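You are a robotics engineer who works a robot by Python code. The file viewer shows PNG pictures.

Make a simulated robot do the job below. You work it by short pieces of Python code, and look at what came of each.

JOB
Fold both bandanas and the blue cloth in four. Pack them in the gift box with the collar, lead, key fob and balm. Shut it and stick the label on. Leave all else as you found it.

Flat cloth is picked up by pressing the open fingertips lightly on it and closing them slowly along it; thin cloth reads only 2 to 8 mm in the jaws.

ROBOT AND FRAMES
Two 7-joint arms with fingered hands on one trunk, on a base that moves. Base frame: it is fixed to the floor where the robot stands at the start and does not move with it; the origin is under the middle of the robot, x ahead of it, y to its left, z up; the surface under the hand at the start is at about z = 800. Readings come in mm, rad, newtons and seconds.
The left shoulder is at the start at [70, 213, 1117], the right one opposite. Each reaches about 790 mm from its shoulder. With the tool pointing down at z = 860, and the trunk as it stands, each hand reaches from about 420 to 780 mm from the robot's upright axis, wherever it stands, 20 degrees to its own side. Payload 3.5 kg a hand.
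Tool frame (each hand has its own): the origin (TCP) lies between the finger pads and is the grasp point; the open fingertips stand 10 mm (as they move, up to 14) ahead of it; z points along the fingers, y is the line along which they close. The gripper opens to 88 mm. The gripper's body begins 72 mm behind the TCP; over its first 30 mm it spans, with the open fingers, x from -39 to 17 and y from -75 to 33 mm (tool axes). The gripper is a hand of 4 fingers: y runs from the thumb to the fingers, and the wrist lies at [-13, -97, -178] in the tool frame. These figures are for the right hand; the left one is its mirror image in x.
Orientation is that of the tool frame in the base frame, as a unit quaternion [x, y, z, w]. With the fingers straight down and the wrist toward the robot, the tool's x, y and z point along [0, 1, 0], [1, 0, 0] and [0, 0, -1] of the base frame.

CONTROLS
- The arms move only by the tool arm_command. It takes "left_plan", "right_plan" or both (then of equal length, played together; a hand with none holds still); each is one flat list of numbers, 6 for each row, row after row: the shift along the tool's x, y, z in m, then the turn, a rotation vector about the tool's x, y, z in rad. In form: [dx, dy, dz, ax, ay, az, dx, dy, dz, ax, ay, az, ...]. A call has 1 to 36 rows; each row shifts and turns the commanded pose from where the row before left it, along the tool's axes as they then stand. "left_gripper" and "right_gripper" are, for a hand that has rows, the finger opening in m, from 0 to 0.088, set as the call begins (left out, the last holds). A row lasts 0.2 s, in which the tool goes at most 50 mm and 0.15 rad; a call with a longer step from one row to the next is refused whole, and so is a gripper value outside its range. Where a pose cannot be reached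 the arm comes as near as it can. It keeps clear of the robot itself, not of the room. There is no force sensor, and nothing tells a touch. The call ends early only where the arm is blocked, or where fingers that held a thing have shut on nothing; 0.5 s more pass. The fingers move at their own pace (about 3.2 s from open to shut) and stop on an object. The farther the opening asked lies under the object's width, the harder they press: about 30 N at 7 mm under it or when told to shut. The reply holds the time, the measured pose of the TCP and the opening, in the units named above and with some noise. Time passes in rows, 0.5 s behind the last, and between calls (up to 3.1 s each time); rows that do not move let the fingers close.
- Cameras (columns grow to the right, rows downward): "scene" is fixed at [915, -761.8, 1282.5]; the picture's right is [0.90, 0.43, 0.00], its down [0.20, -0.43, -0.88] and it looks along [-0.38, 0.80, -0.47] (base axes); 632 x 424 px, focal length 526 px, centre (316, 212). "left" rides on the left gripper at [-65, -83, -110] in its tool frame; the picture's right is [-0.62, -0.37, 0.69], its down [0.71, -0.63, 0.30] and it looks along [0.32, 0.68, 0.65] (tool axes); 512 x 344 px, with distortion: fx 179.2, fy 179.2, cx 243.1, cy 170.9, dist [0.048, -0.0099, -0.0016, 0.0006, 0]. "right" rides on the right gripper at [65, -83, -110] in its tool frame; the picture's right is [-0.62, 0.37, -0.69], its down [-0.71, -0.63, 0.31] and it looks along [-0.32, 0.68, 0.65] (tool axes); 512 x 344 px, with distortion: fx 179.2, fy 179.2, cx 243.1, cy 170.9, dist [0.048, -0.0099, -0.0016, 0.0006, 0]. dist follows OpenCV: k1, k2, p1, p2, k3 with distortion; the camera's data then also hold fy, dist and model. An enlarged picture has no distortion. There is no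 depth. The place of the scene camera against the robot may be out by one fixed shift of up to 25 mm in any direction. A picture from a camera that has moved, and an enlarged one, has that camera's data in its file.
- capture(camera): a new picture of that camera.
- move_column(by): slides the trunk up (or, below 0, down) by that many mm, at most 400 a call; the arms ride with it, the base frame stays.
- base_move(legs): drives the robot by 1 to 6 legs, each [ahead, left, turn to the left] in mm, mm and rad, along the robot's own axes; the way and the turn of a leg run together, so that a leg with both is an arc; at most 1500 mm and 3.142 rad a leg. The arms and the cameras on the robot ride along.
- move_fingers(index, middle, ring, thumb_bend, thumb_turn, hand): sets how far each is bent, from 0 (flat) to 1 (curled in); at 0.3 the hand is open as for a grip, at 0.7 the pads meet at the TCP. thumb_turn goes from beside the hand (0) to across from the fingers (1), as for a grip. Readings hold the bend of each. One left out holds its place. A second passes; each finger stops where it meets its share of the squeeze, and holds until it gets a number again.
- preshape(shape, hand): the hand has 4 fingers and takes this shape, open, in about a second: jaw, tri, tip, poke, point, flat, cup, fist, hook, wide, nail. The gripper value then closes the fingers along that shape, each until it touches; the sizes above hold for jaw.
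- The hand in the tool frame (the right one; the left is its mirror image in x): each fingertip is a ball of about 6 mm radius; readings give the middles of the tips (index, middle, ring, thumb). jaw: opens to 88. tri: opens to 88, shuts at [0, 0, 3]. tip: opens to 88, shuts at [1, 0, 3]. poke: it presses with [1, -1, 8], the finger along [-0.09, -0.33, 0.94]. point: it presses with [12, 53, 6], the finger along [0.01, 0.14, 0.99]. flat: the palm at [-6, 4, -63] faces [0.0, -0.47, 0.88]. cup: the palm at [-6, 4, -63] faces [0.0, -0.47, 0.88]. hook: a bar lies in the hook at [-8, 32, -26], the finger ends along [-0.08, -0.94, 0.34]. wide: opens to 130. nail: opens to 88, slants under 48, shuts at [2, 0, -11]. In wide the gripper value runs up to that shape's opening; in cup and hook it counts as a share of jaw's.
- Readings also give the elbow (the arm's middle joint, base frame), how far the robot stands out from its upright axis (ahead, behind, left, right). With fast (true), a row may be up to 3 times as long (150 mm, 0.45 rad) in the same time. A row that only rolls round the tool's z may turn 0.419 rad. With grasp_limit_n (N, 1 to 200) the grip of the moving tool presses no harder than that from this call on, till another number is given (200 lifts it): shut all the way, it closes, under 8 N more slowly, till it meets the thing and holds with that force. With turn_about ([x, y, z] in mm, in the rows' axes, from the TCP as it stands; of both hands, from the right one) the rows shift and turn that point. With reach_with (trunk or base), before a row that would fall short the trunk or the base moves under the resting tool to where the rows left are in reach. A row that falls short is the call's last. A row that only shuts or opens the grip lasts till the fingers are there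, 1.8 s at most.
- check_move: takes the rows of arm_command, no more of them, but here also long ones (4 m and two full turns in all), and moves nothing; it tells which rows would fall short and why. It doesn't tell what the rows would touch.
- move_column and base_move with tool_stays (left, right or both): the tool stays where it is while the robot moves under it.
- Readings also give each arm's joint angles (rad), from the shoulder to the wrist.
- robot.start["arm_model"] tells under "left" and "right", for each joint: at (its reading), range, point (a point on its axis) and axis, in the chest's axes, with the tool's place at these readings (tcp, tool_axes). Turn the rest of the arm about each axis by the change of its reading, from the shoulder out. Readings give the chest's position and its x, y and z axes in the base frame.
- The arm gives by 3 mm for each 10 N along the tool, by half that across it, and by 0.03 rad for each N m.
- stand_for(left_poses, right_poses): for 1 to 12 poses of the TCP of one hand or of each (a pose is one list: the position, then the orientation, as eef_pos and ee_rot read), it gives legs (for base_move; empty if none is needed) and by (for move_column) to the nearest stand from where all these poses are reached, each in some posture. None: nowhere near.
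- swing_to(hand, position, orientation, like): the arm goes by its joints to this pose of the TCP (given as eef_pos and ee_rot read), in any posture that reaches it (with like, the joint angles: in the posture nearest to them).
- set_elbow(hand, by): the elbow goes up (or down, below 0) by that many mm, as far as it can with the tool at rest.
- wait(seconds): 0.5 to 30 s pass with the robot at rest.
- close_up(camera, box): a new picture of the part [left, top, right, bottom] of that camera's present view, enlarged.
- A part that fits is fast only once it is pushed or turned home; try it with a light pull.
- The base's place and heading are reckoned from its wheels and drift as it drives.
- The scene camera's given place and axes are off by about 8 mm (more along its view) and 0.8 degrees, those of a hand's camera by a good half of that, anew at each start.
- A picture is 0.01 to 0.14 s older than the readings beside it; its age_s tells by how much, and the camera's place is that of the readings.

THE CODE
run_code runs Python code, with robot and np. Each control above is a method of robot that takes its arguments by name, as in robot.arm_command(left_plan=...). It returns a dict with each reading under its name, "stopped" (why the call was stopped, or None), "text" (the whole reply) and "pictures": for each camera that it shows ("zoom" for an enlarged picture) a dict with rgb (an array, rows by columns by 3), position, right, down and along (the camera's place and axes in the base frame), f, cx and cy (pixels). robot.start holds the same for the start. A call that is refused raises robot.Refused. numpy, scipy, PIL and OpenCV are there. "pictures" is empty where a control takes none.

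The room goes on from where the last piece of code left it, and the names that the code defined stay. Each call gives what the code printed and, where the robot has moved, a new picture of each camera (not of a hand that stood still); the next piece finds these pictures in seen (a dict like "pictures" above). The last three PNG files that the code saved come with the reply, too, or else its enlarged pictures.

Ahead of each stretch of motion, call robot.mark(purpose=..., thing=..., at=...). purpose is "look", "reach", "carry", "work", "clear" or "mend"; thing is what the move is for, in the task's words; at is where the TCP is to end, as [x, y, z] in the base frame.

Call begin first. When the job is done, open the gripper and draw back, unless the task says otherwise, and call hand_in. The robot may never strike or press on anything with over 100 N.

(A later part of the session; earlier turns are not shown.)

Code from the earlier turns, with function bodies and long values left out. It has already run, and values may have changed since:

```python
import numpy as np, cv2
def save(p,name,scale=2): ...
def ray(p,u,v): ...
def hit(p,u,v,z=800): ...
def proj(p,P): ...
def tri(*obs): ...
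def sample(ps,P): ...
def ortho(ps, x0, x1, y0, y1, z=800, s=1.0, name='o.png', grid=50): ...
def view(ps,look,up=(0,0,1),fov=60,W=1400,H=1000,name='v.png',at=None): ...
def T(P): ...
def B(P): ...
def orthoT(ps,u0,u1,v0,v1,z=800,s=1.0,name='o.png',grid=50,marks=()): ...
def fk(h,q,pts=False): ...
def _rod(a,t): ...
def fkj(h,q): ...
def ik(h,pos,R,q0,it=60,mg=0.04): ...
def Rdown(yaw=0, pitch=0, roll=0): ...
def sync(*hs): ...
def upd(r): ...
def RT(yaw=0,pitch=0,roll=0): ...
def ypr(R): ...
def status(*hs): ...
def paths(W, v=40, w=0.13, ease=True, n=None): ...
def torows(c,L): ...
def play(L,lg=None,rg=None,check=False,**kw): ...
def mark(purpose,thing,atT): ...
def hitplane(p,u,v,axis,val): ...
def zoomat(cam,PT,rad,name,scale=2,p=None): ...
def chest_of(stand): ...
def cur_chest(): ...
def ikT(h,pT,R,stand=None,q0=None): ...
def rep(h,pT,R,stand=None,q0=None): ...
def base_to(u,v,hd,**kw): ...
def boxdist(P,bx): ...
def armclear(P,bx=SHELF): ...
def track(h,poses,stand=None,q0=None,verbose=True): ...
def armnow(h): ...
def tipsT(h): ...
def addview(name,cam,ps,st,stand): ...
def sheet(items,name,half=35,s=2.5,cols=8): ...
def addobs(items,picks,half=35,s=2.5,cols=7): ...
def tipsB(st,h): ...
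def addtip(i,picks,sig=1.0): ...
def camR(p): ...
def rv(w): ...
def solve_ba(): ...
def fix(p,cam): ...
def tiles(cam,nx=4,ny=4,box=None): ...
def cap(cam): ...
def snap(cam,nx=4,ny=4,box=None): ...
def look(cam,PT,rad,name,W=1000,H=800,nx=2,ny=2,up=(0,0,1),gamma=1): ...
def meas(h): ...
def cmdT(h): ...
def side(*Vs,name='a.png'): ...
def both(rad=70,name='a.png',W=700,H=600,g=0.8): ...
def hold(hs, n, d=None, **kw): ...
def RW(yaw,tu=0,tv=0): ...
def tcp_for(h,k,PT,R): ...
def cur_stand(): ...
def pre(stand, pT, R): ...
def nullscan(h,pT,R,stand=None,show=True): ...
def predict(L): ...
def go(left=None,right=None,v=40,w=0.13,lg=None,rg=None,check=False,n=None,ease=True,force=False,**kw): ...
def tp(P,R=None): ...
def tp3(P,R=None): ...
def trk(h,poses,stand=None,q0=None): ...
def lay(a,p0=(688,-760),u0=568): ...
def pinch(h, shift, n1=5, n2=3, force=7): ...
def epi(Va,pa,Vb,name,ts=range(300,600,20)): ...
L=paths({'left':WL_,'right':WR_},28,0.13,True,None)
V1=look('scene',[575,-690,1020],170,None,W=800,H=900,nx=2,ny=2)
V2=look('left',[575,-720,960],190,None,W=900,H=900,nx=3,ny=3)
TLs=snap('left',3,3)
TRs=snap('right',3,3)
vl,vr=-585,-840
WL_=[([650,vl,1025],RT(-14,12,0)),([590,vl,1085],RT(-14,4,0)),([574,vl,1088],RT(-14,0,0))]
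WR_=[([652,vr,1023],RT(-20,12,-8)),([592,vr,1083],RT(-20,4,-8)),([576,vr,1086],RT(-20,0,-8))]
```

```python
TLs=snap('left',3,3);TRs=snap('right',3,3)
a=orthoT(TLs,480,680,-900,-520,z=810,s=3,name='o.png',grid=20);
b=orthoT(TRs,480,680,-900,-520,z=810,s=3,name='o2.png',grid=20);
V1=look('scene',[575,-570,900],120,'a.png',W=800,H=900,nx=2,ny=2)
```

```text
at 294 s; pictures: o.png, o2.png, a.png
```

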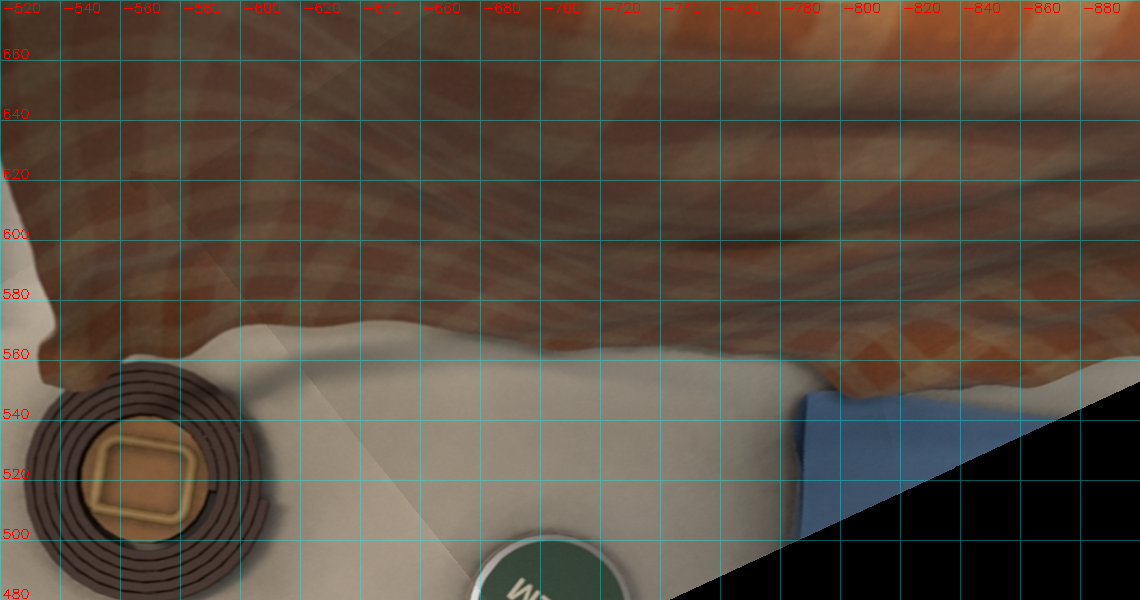

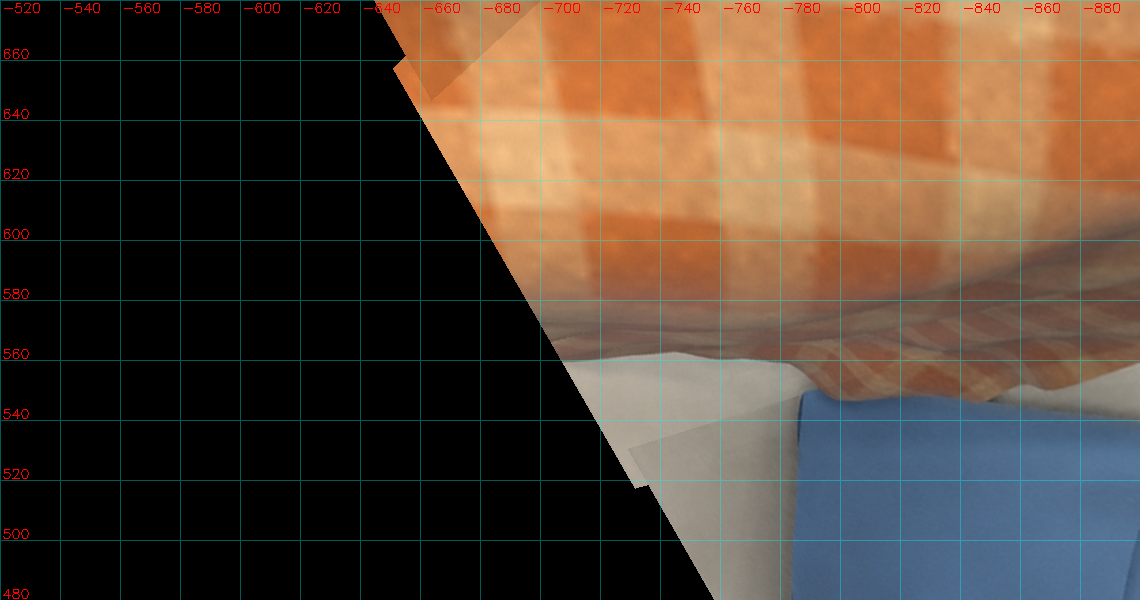

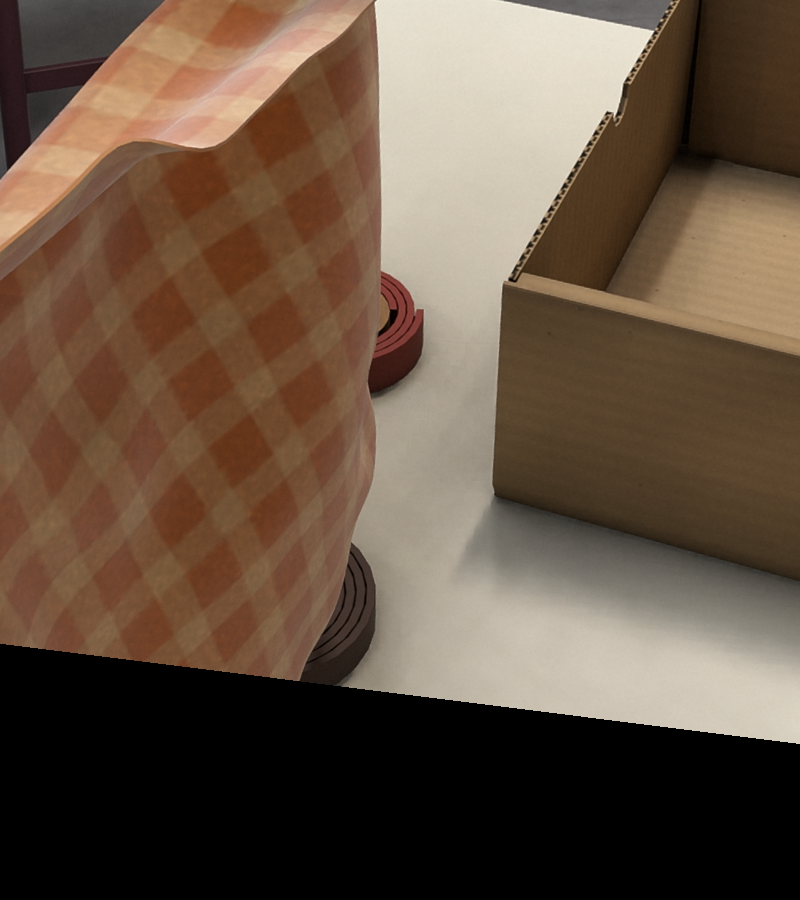

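```python
up_=tuple(B([1,0,0]))
Va=look('left',[560,-545,815],60,None,W=600,H=600,nx=1,ny=1,up=up_)
Vb=look('left',[555,-830,815],60,None,W=600,H=600,nx=1,ny=1,up=up_)
Vc=look('right',[555,-830,815],60,None,W=600,H=600,nx=1,ny=1,up=up_)
side(Va,Vb,Vc);print(T(Va['position']),T(Vc['position']))
Vd=look('left',[576,-600,1080],50,None,W=700,H=600,nx=1,ny=1)
Ve=look('right',[576,-825,1080],50,None,W=700,H=600,nx=1,ny=1)
side(Vd,Ve,name='b.png')
```

```text
[ 483.  -624.9 1192.3] [ 522.5 -736.5 1186.8]
at 294 s; pictures: a.png, b.png
```

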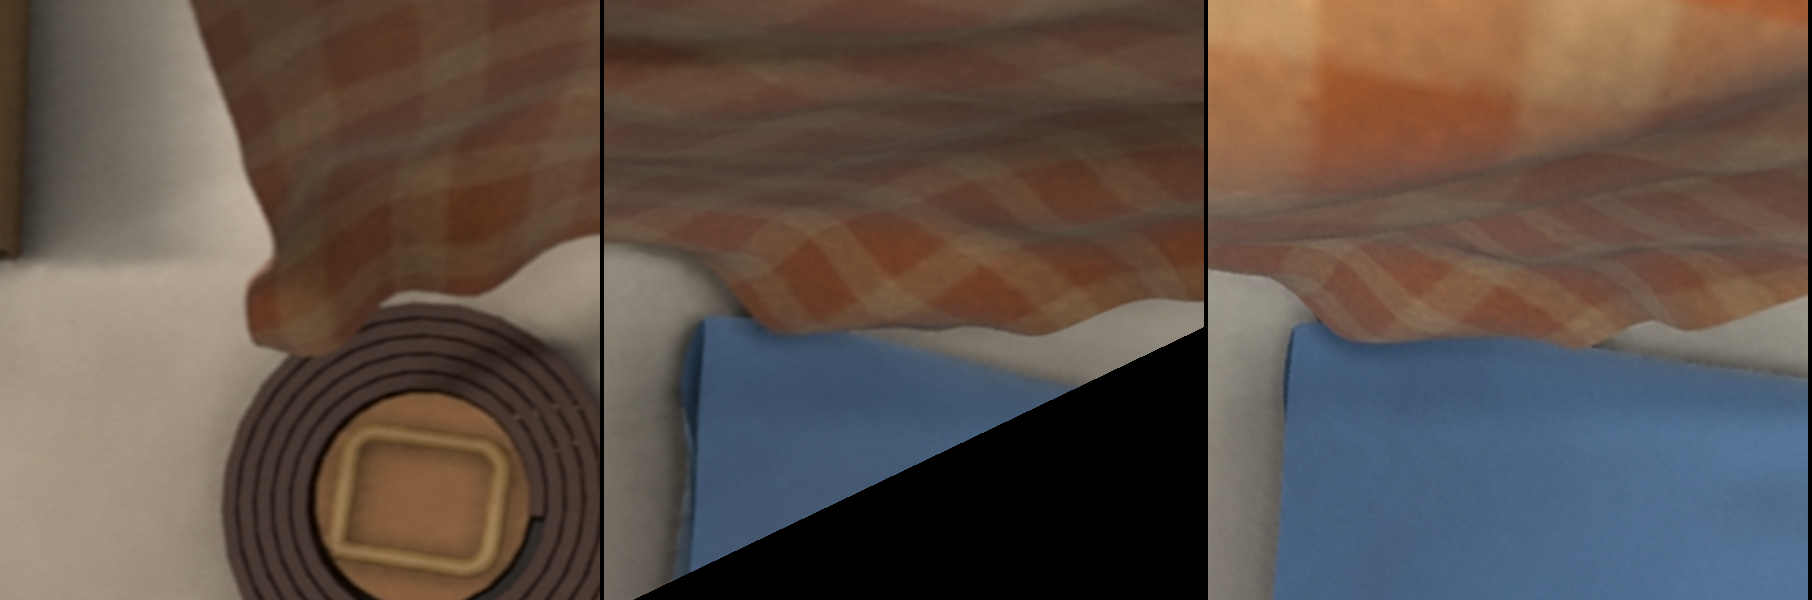

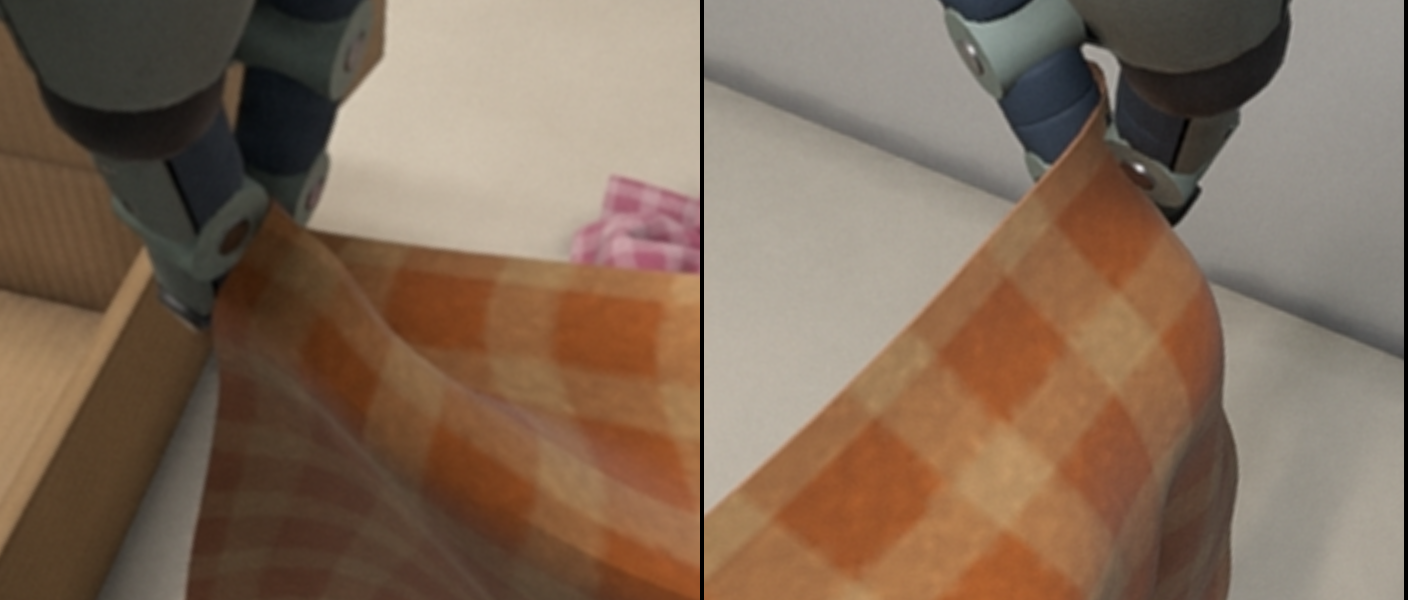

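```python
vl,vr=-595,-850
path=[(660,1088,14),(730,1075,24),(728,1048,24),(690,1008,18),(630,955,8),(578,922,0)]
WL_=[([u,vl,z+2],RT(-12,p,0)) for u,z,p in path]
WR_=[([u+2,vr,z],RT(-22,p,-10)) for u,z,p in path]
go(left=WL_,right=WR_,v=18,check=True)
mark('work','orange bandana',WR_[-1][0])
go(left=WL_,right=WR_,v=[22,16,10,16,20,20])
status()
TLs=snap('left',3,3);TRs=snap('right',3,3)
a=orthoT(TLs,500,780,-920,-520,z=800,s=2.4,name='o.png',grid=20);
b=orthoT(TRs,500,780,-920,-520,z=800,s=2.4,name='o2.png',grid=20);
V1=look('scene',[640,-570,850],120,'a.png',W=800,H=600,nx=2,ny=2)
```

```text
left {'shelf': 282, 'wing': 152, 'lid': 164} ik miss 0
right {'shelf': 86, 'wing': 263, 'lid': 340} ik miss 0
23 rows: every row is in reach
left T [ 578.6 -595.2  922.5] ypr [-12.1   0.3  -0.2] w 0.0 err [ 0.6 -0.2 -1.5] elb [ 508.2 -403.8 1310. ] q [2.42, 0.17, 0.87, 2.25, 1.12, 0.11, 0.71]
right T [ 578.8 -849.7  921.3] ypr [-22.1   0.4 -10.1] w 0.0 err [-1.2  0.3 -0.7] elb [ 269.7 -810.5 1269.1] q [2.25, 0.12, 0.71, 1.63, 0.72, 0.04, -0.36]
t 298.8 stopped None base T [ 142.8 -443.7] -34.6 chest z 1099.8
at 299 s; pictures: scene, right, left, o.png, o2.png, a.png
```

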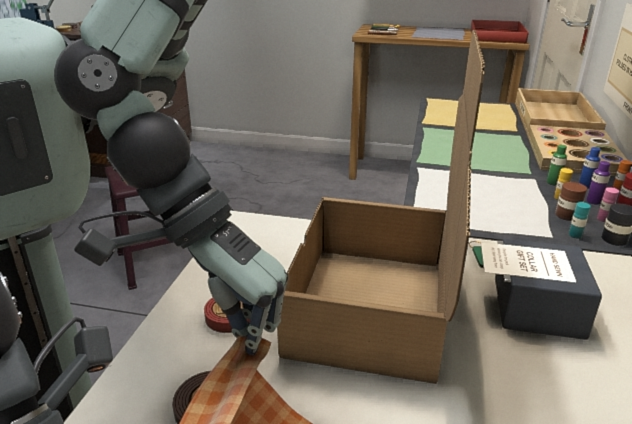

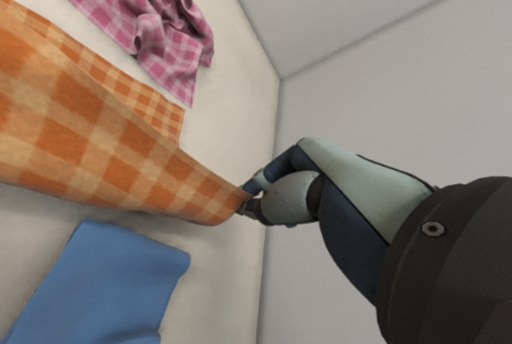

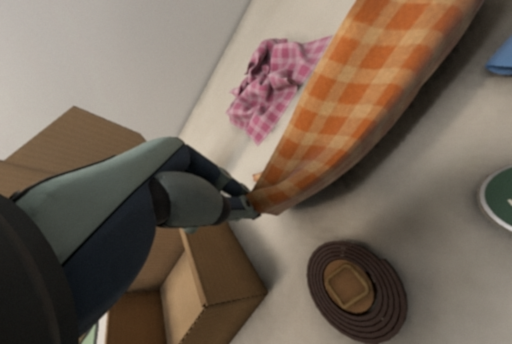

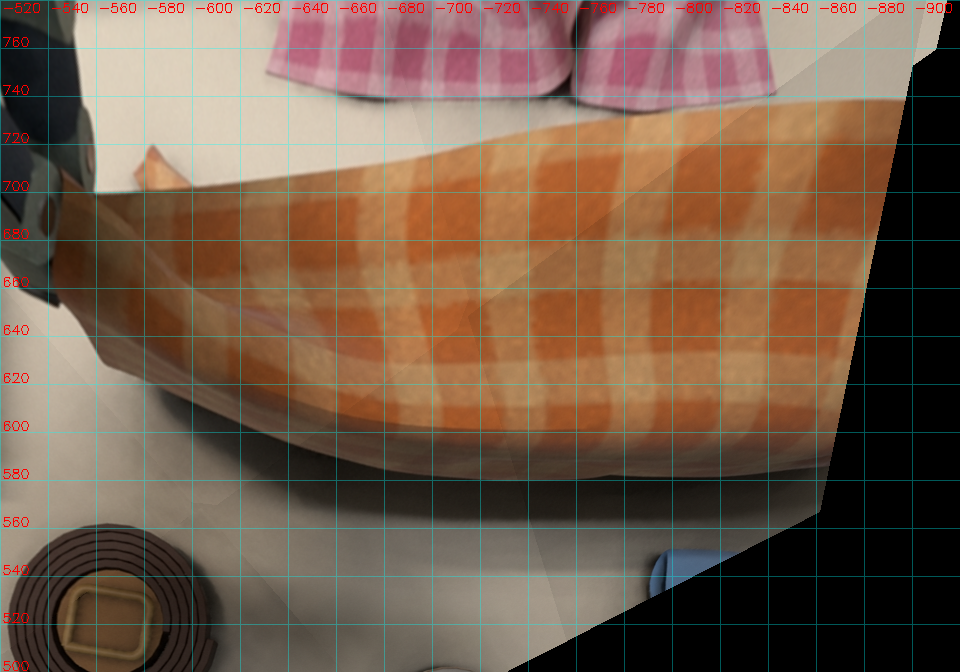

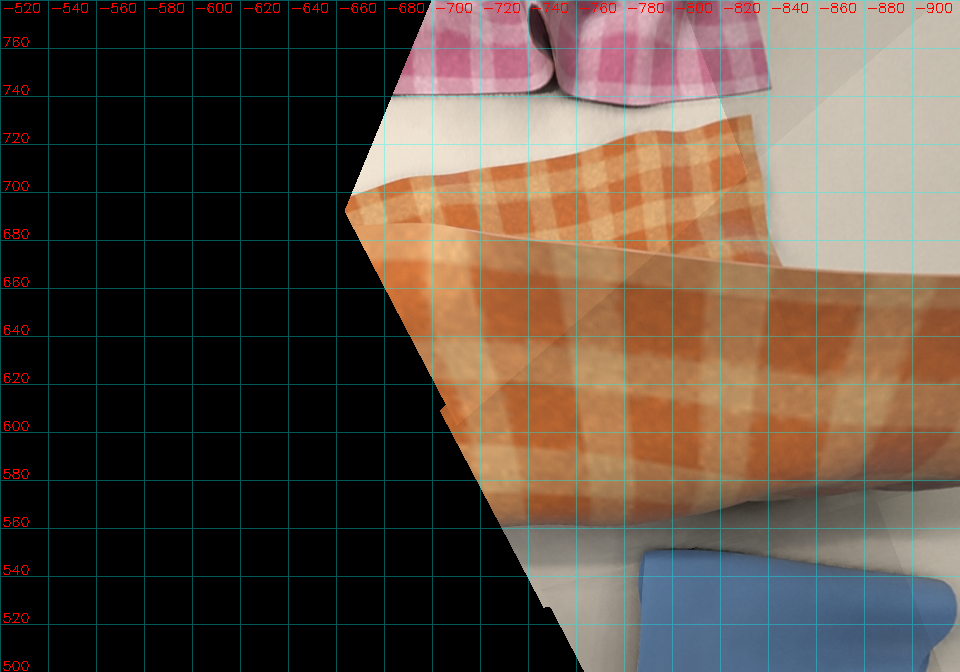

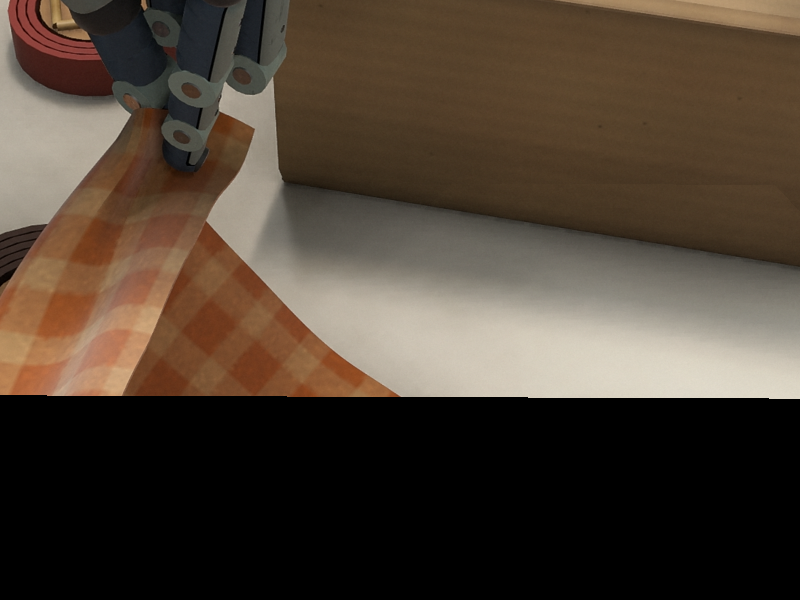

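```python
Va=look('left',[700,-610,805],80,None,W=900,H=700,nx=2,ny=2)
Vb=look('right',[700,-740,805],120,None,W=900,H=700,nx=2,ny=2)
side(Va,Vb)
Vs=cap('scene');print(T(Vs['position']))
for px in [(205,222),(300,325),(400,397)]:
    print([T(hit(V1,*px,z)).round() for z in (800,830,860,890)])
```

```text
[ 727.4 -948.6 1271.4]
[array([ 555., -504.,  800.]), array([ 566., -533.,  830.]), array([ 577., -561.,  860.]), array([ 588., -589.,  890.])]
[array([ 600., -544.,  800.]), array([ 608., -569.,  830.]), array([ 616., -595.,  860.]), array([ 624., -621.,  890.])]
[array([ 639., -566.,  800.]), array([ 645., -591.,  830.]), array([ 650., -615.,  860.]), array([ 656., -639.,  890.])]
at 299 s; pictures: a.png
```

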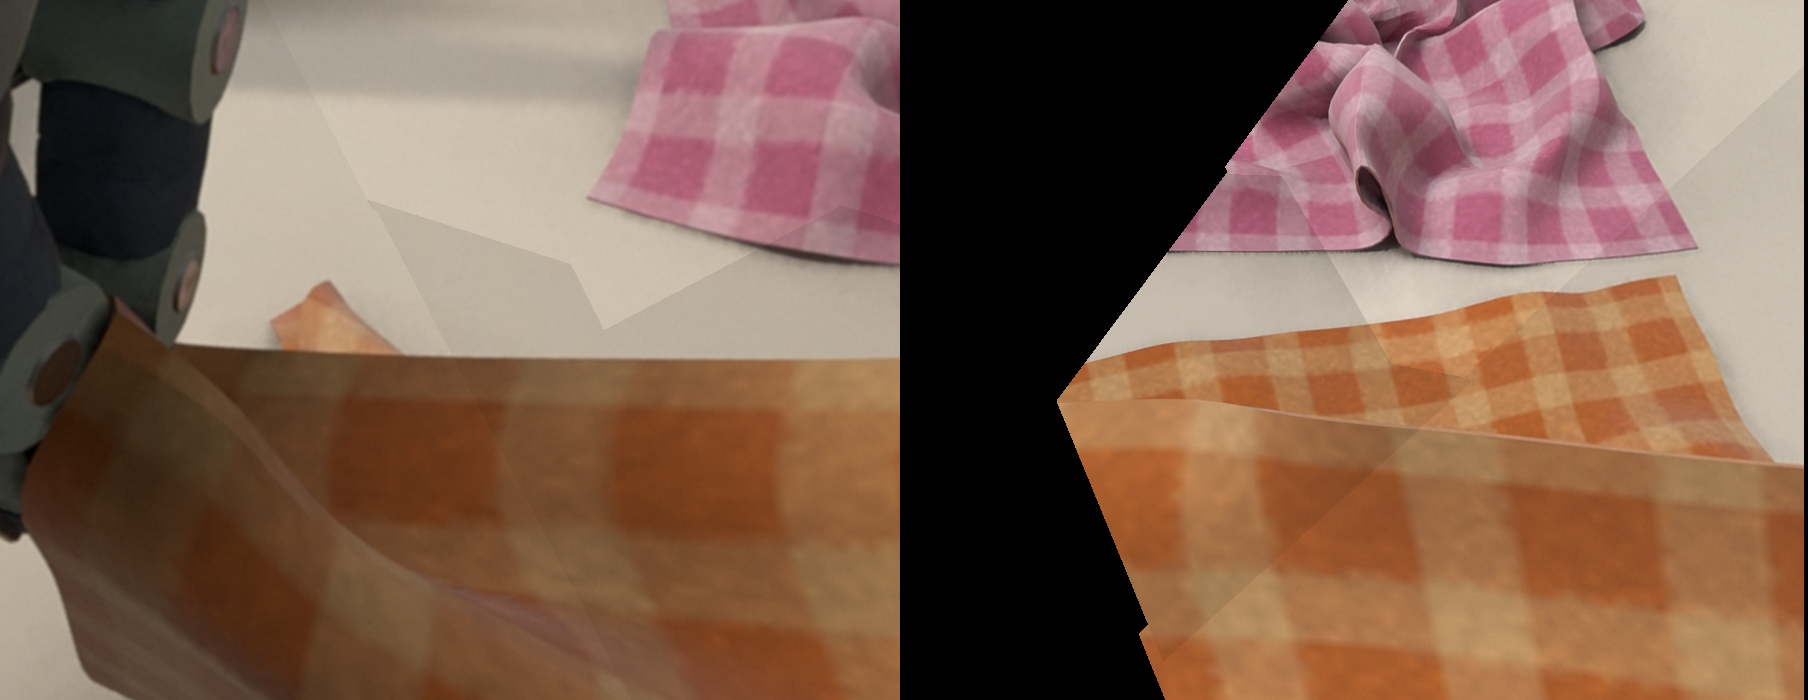

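```python
WL_=[([568,-590,912],RT(-12,0,0)),([612,-583,880],RT(-10,0,0)),([660,-577,836],RT(-8,0,0)),([680,-575,819],RT(-8,0,0))]
WR_=[([578,-844,916],RT(-22,0,-10)),([630,-835,880],RT(-20,0,-10)),([682,-825,834],RT(-16,0,-10)),([702,-822,816],RT(-15,0,-10))]
mark('work','orange bandana',WR_[-1][0])
go(left=WL_,right=WR_,v=[10,18,18,12])
status()
TLs=snap('left',3,3);TRs=snap('right',3,3)
a=orthoT(TLs,520,780,-900,-520,z=803,s=2.4,name='o.png',grid=20);
b=orthoT(TRs,520,780,-900,-520,z=803,s=2.4,name='o2.png',grid=20);
both(60)
```

```text
left T [ 681.3 -574.7  816.8] ypr [-8.4 -0.  -0.2] w 0.0 err [ 1.3  0.3 -2.2] elb [ 572.9 -399.9 1227. ] q [2.11, 0.29, 0.61, 1.95, 0.92, 0.37, 0.41]
right T [ 701.6 -821.8  816.2] ypr [-15.3   0.2 -10.2] w 0.0 err [-0.4  0.2  0.2] elb [ 360.2 -747.1 1131. ] q [1.77, -0.25, 0.57, 0.81, 0.56, -0.16, -0.55]
t 302.3 stopped None base T [ 142.8 -443.7] -34.6 chest z 1099.5
at 302 s; pictures: scene, right, left, o.png, o2.png, a.png
```

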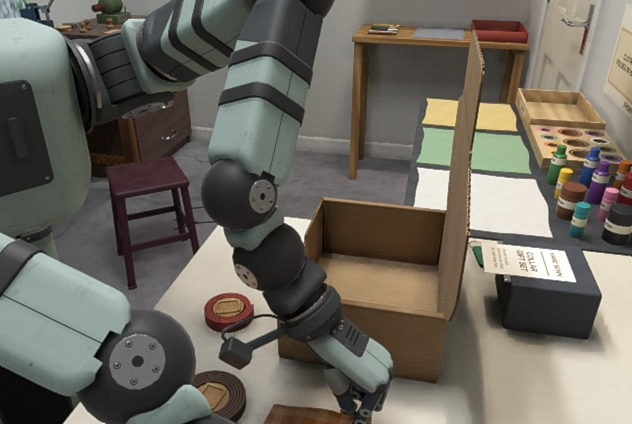

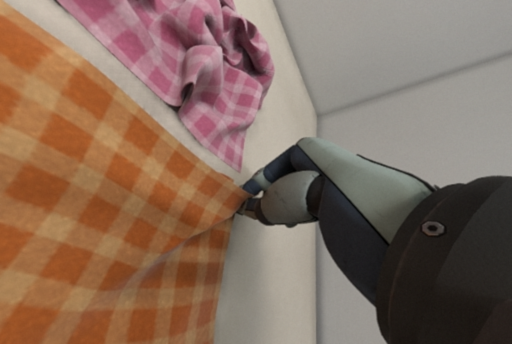

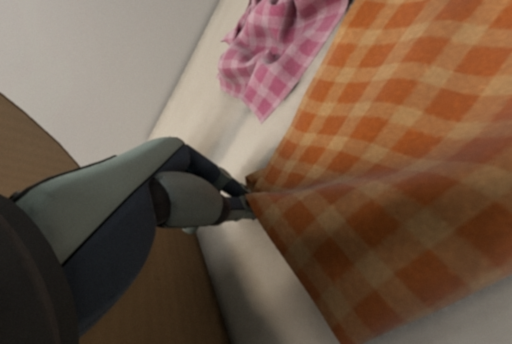

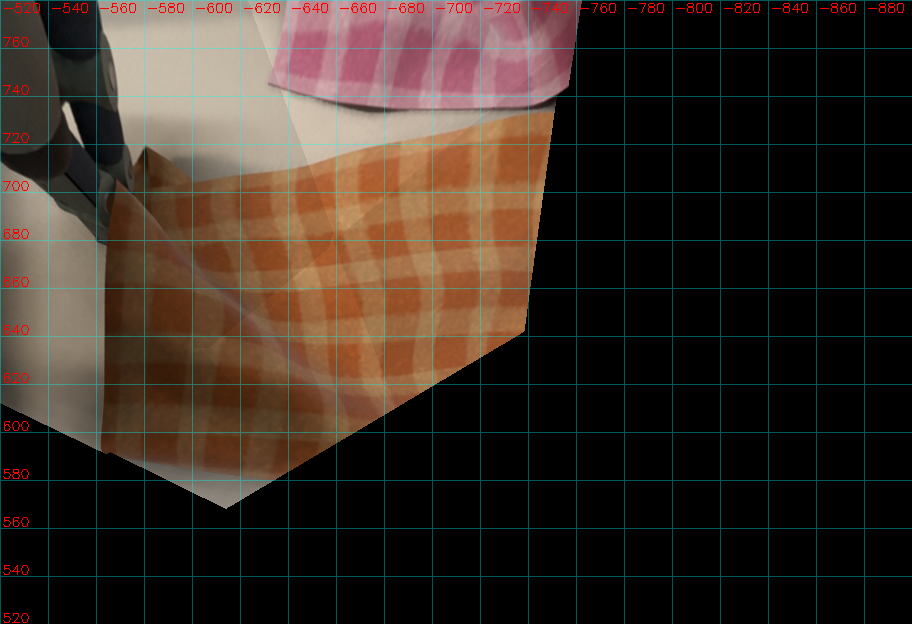

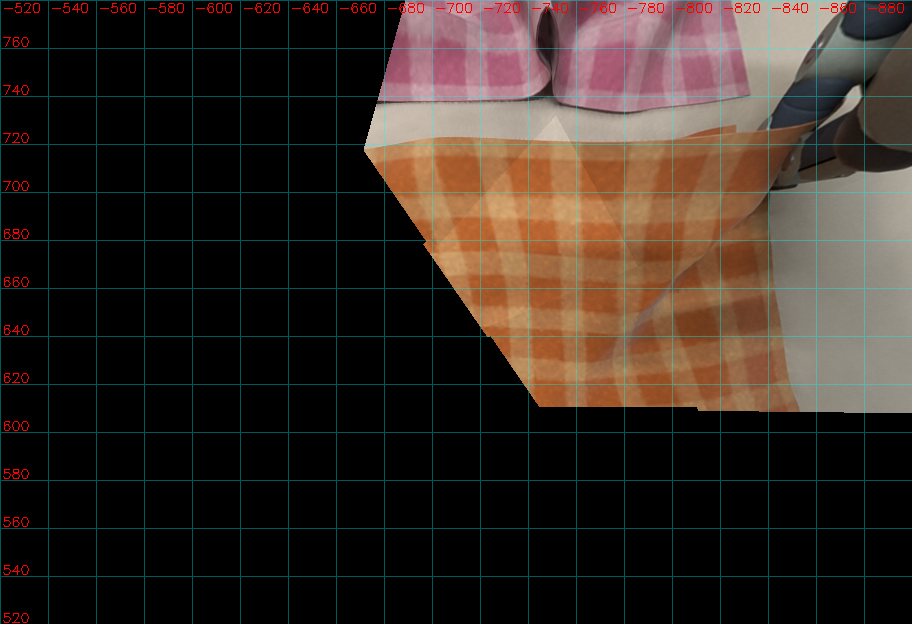

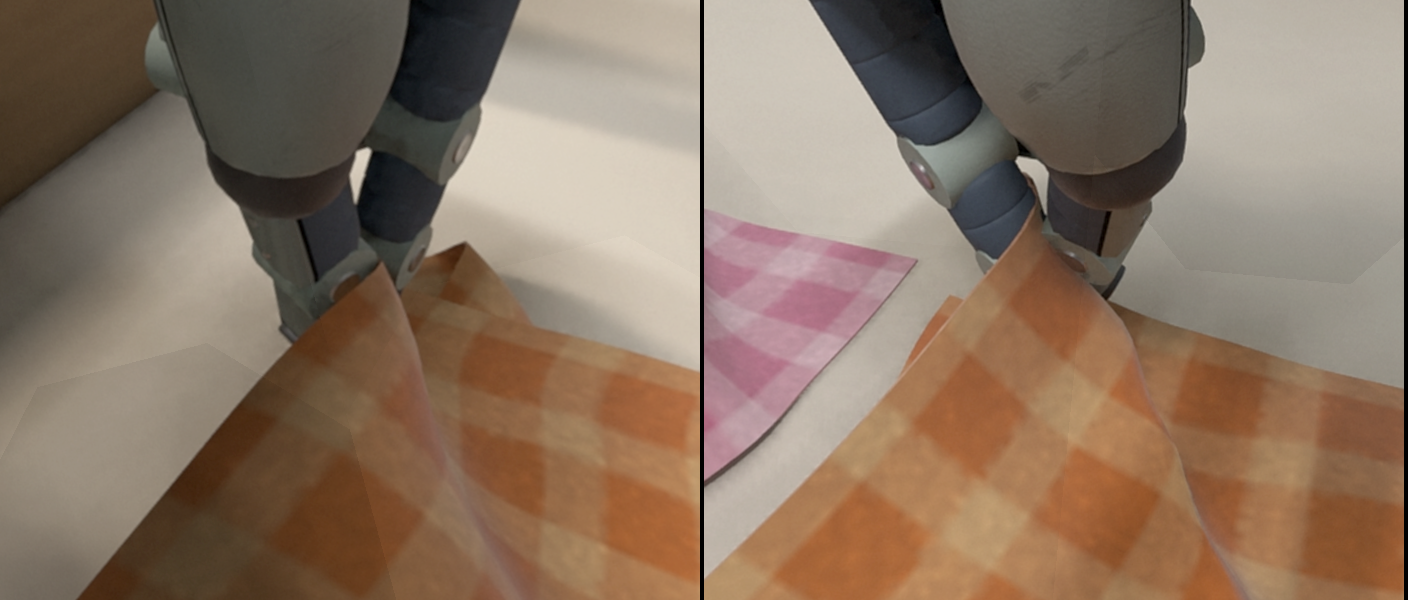

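```python
mark('clear','orange bandana',[672,-850,930])
WL_=[([681,-572,820],RT(-8,0,0)),([682,-562,850],RT(-10,0,0)),([650,-565,950],RT(-30,0,0))]
WR_=[([702,-825,817],RT(-15,0,-10)),([702,-836,847],RT(-17,0,-10)),([660,-850,940],RT(-25,0,-10))]
go(left=WL_,right=WR_,v=[1,18,35],lg=36,rg=36)
status()
TLs=snap('left',3,3);TRs=snap('right',3,3)
a=orthoT(TLs,520,780,-900,-520,z=803,s=2.4,name='o.png',grid=20);
b=orthoT(TRs,520,780,-900,-520,z=803,s=2.4,name='o2.png',grid=20);
```

```text
left T [ 651.4 -564.2  947.8] ypr [-30.2   0.2  -0.5] w 37.2 err [ 1.4  0.8 -2.2] elb [ 537.5 -290.5 1301.1] q [2.54, 0.55, 0.66, 2.19, 0.84, 0.17, -0.05]
right T [ 659.  -850.1  940.4] ypr [-25.    0.2 -10.1] w 35.6 err [-1.  -0.1  0.4] elb [ 321.6 -767.9 1230.1] q [2.11, -0.1, 0.71, 1.11, 0.77, -0.2, -0.45]
t 305.6 stopped None base T [ 142.8 -443.7] -34.6 chest z 1098.7
at 306 s; pictures: scene, right, left, o.png, o2.png
```

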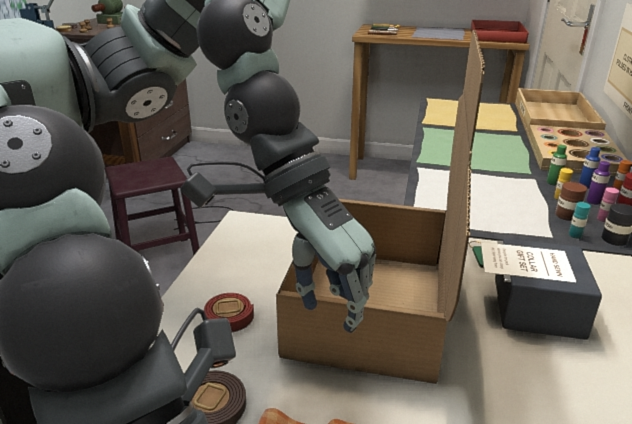

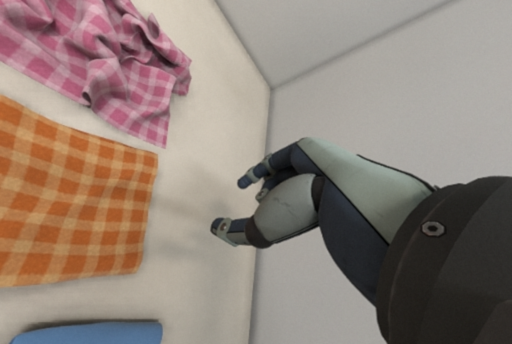

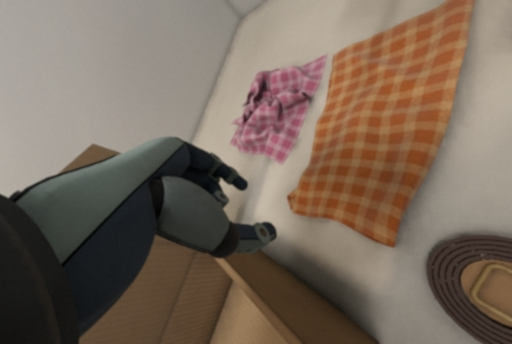

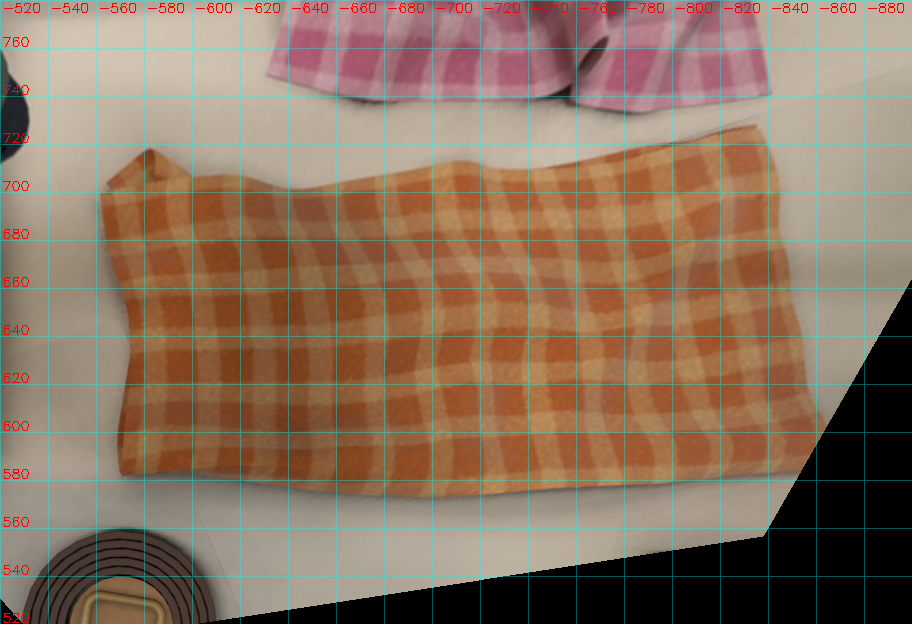

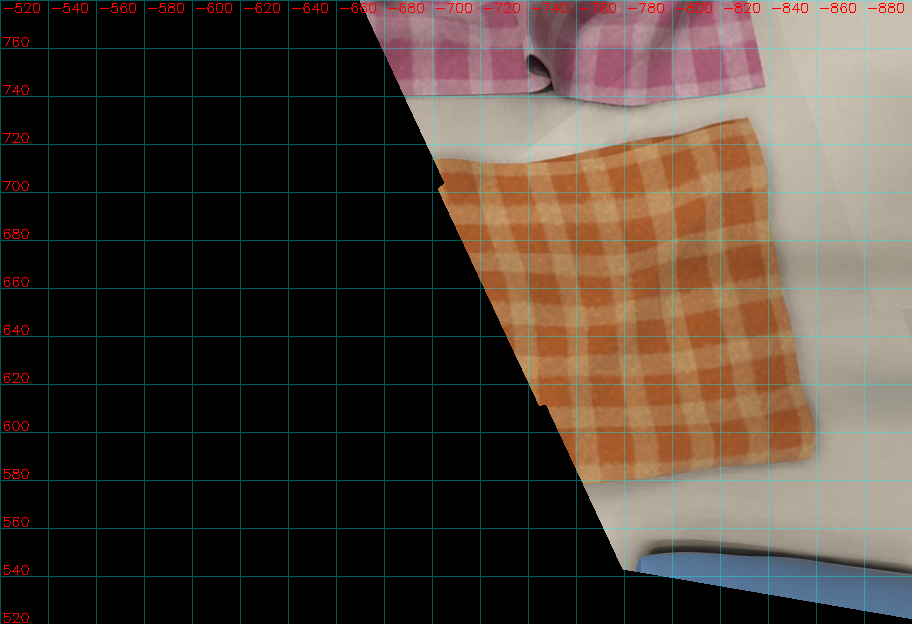

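```python
Rl=RT(-81,1.5)
WR_=[([600,-885,935],RT(-50,6,-6)),([520,-900,920],RT(-70,12,-4)),([500,-905,915],RT(-75,14,-4))]
WL_=[([650,-610,945],RT(-45,0)),([654,-750,890],RT(-72,1)),([654,-814,828],Rl)]
go(left=WL_,right=WR_,v=35,check=True)
mark('reach','orange bandana',WL_[-1][0])
go(left=WL_,right=WR_,v=35,lg=42)
status();print(tipsT('left'))
V=look('left',[654,-814,803],80,'a.png',W=900,H=800)
orthoT(V['tiles'],570,740,-880,-740,z=803,s=5,name='o.png',grid=10,marks=[tipsT('left')[0],tipsT('left')[3]]);
```

```text
left {'shelf': 292, 'wing': 140, 'lid': 166} ik miss 0
right {'shelf': 94, 'wing': 288, 'lid': 359} ik miss 0
12 rows: every row is in reach
left T [ 654.3 -814.5  827.1] ypr [-81.2   1.6   0. ] w 41.2 err [ 0.3 -0.5 -0.9] elb [ 559.3 -474.8 1157.8] q [1.84, 0.06, 0.71, 1.15, 0.22, -0.24, -0.94]
right T [ 498.9 -905.3  915.4] ypr [-75.   14.3  -3.9] w 35.6 err [-1.1 -0.3  0.4] elb [ 297.9 -767.7 1265. ] q [2.25, -0.06, 0.64, 1.75, 1.22, 0.07, 0.71]
t 308.4 stopped None base T [ 142.8 -443.7] -34.6 chest z 1098.7
[[ 658.1 -841.3  824.3]
 [ 661.  -808.6  867.2]
 [ 673.5 -803.4  873.8]
 [ 650.2 -787.1  823.2]]
at 308 s; pictures: scene, right, left, a.png, o.png
```

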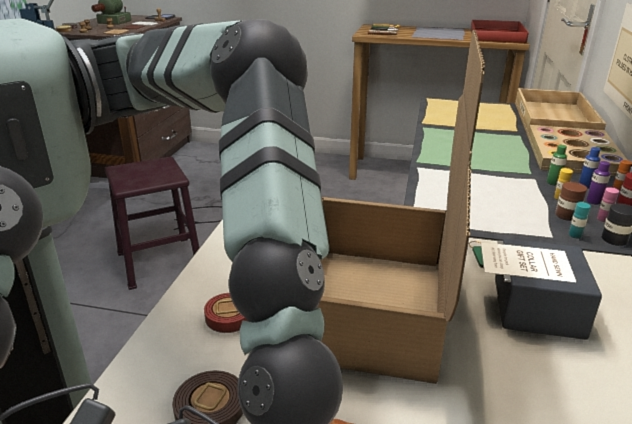

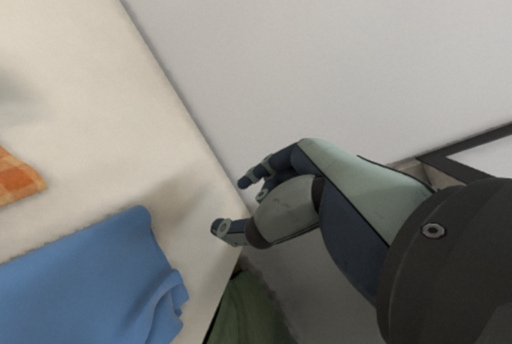

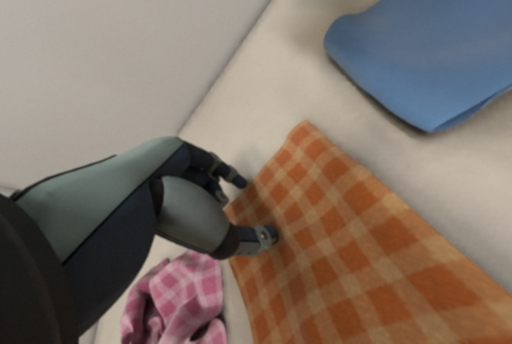

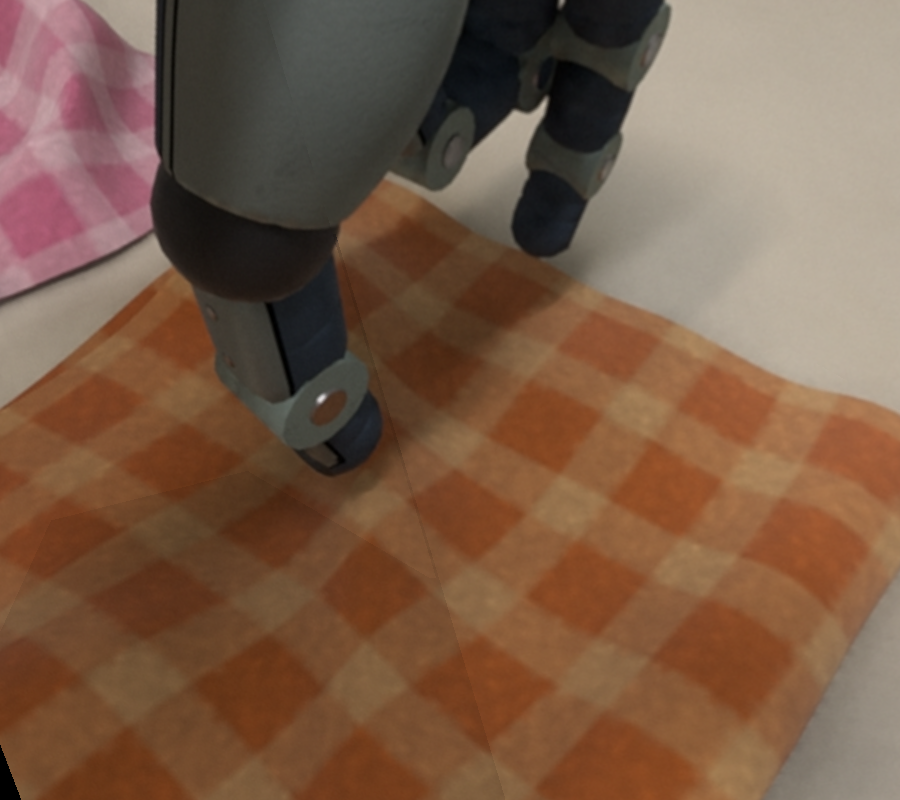

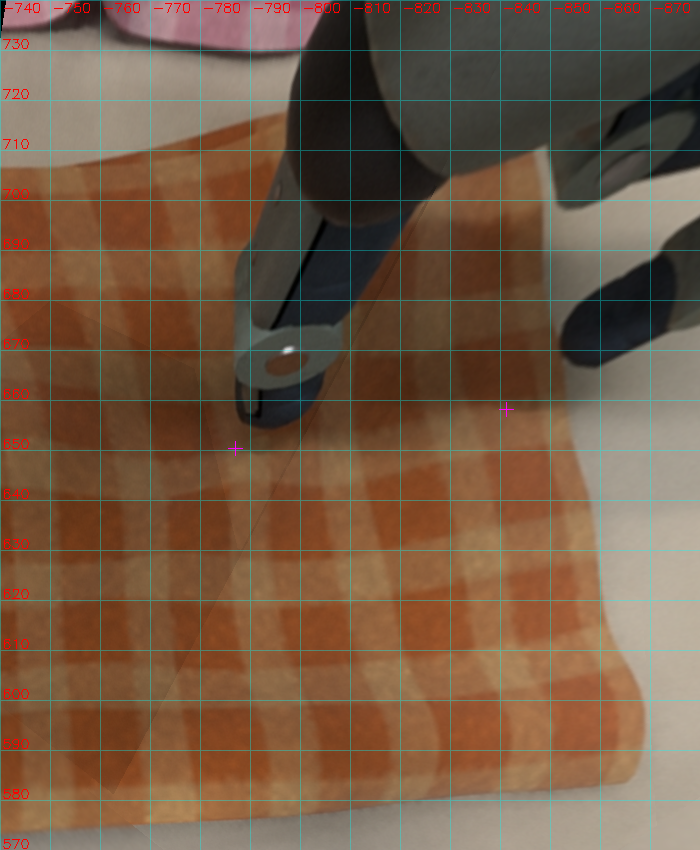

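```python
mark('reach','orange bandana',[654,-815,805.5])
go(left=[([654,-815,805.5],Rl)],v=9)
status('left');print(tipsT('left'))
V=look('left',[654,-814,803],70,'a.png',W=900,H=800)
```

```text
left T [ 654.1 -816.   807.8] ypr [-81.2   1.8   0. ] w 41.6 err [ 0.1 -1.   2.3] elb [ 559.4 -480.3 1142.9] q [1.8, 0.04, 0.69, 1.11, 0.2, -0.22, -0.95]
t 309.5 stopped None base T [ 142.8 -443.7] -34.6 chest z 1098.9
[[ 657.8 -842.8  805.1]
 [ 660.8 -810.1  847.9]
 [ 673.3 -804.8  854.5]
 [ 649.2 -788.   803.5]]
at 310 s; pictures: scene, left, a.png
```

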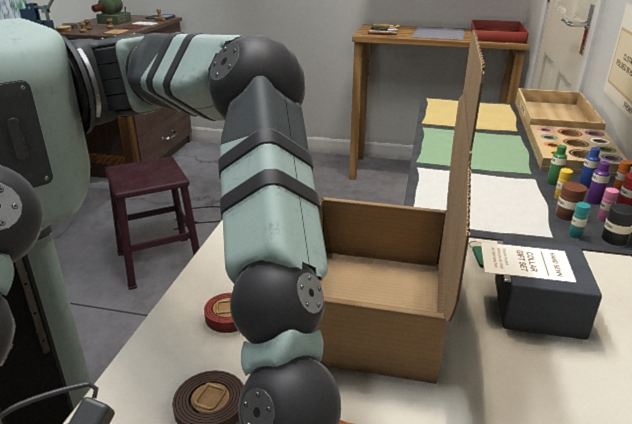

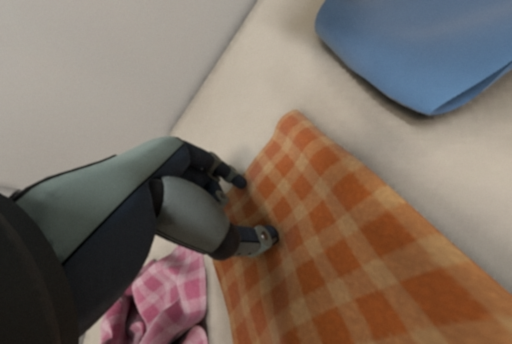

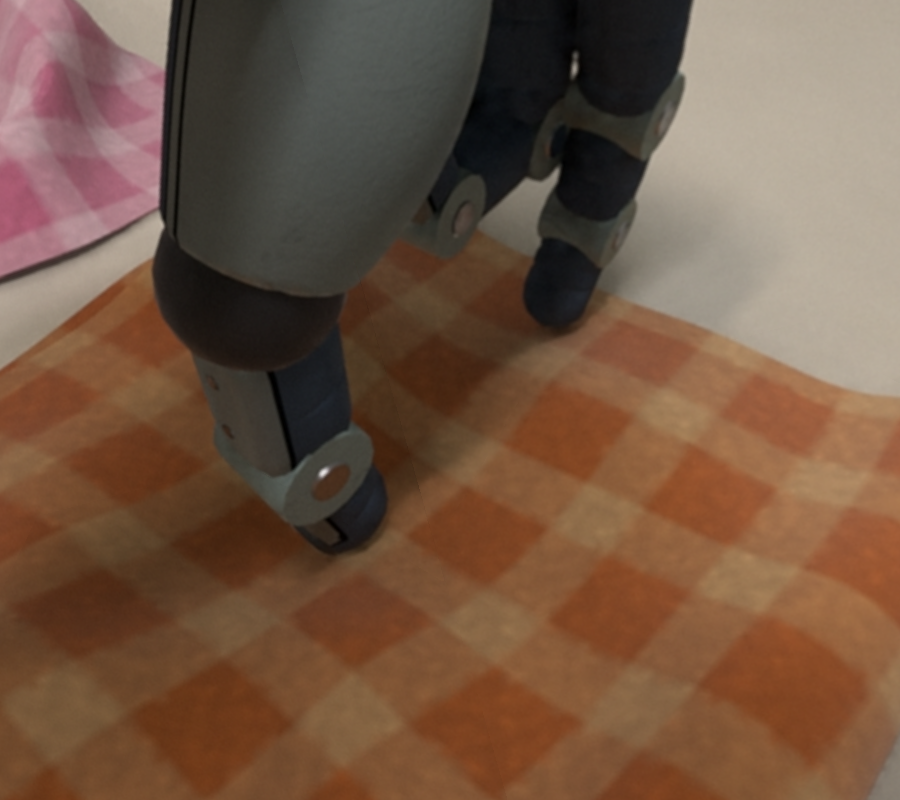

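```python
Rl=RT(-81,-1)
go(left=[([654,-815,805],Rl)],n=1)
status('left');print(tipsT('left'))
pinch('left',[0,0,0],n1=6,n2=5)
status('left');print(tipsT('left'))
V=look('left',[654,-814,808],85,'a.png',W=1000,H=800)
```

```text
left T [ 654.5 -816.8  807. ] ypr [-81.2  -0.7  -0.1] w 41.6 err [ 0.5 -1.8  2. ] elb [ 553.4 -488.1 1140.9] q [1.79, 0.01, 0.68, 1.05, 0.23, -0.28, -0.94]
t 310.2 stopped None base T [ 142.8 -443.7] -34.6 chest z 1098.8
[[ 658.5 -842.6  803. ]
 [ 661.5 -812.6  847.3]
 [ 674.1 -807.6  854. ]
 [ 651.1 -788.6  804.9]]
left T [ 655.  -816.4  809.2] ypr [-81.1  -0.7   0. ] w 0.0 err [ 1.  -1.4  4.2] elb [ 553.5 -487.9 1141.9] q [1.79, 0.01, 0.68, 1.05, 0.23, -0.29, -0.94]
t 314.7 stopped None base T [ 142.8 -443.7] -34.6 chest z 1098.8
[[ 655.3 -825.   804. ]
 [ 661.4 -814.1  858.3]
 [ 676.5 -810.1  864.4]
 [ 655.6 -811.4  805.4]]
at 315 s; pictures: scene, left, a.png
```

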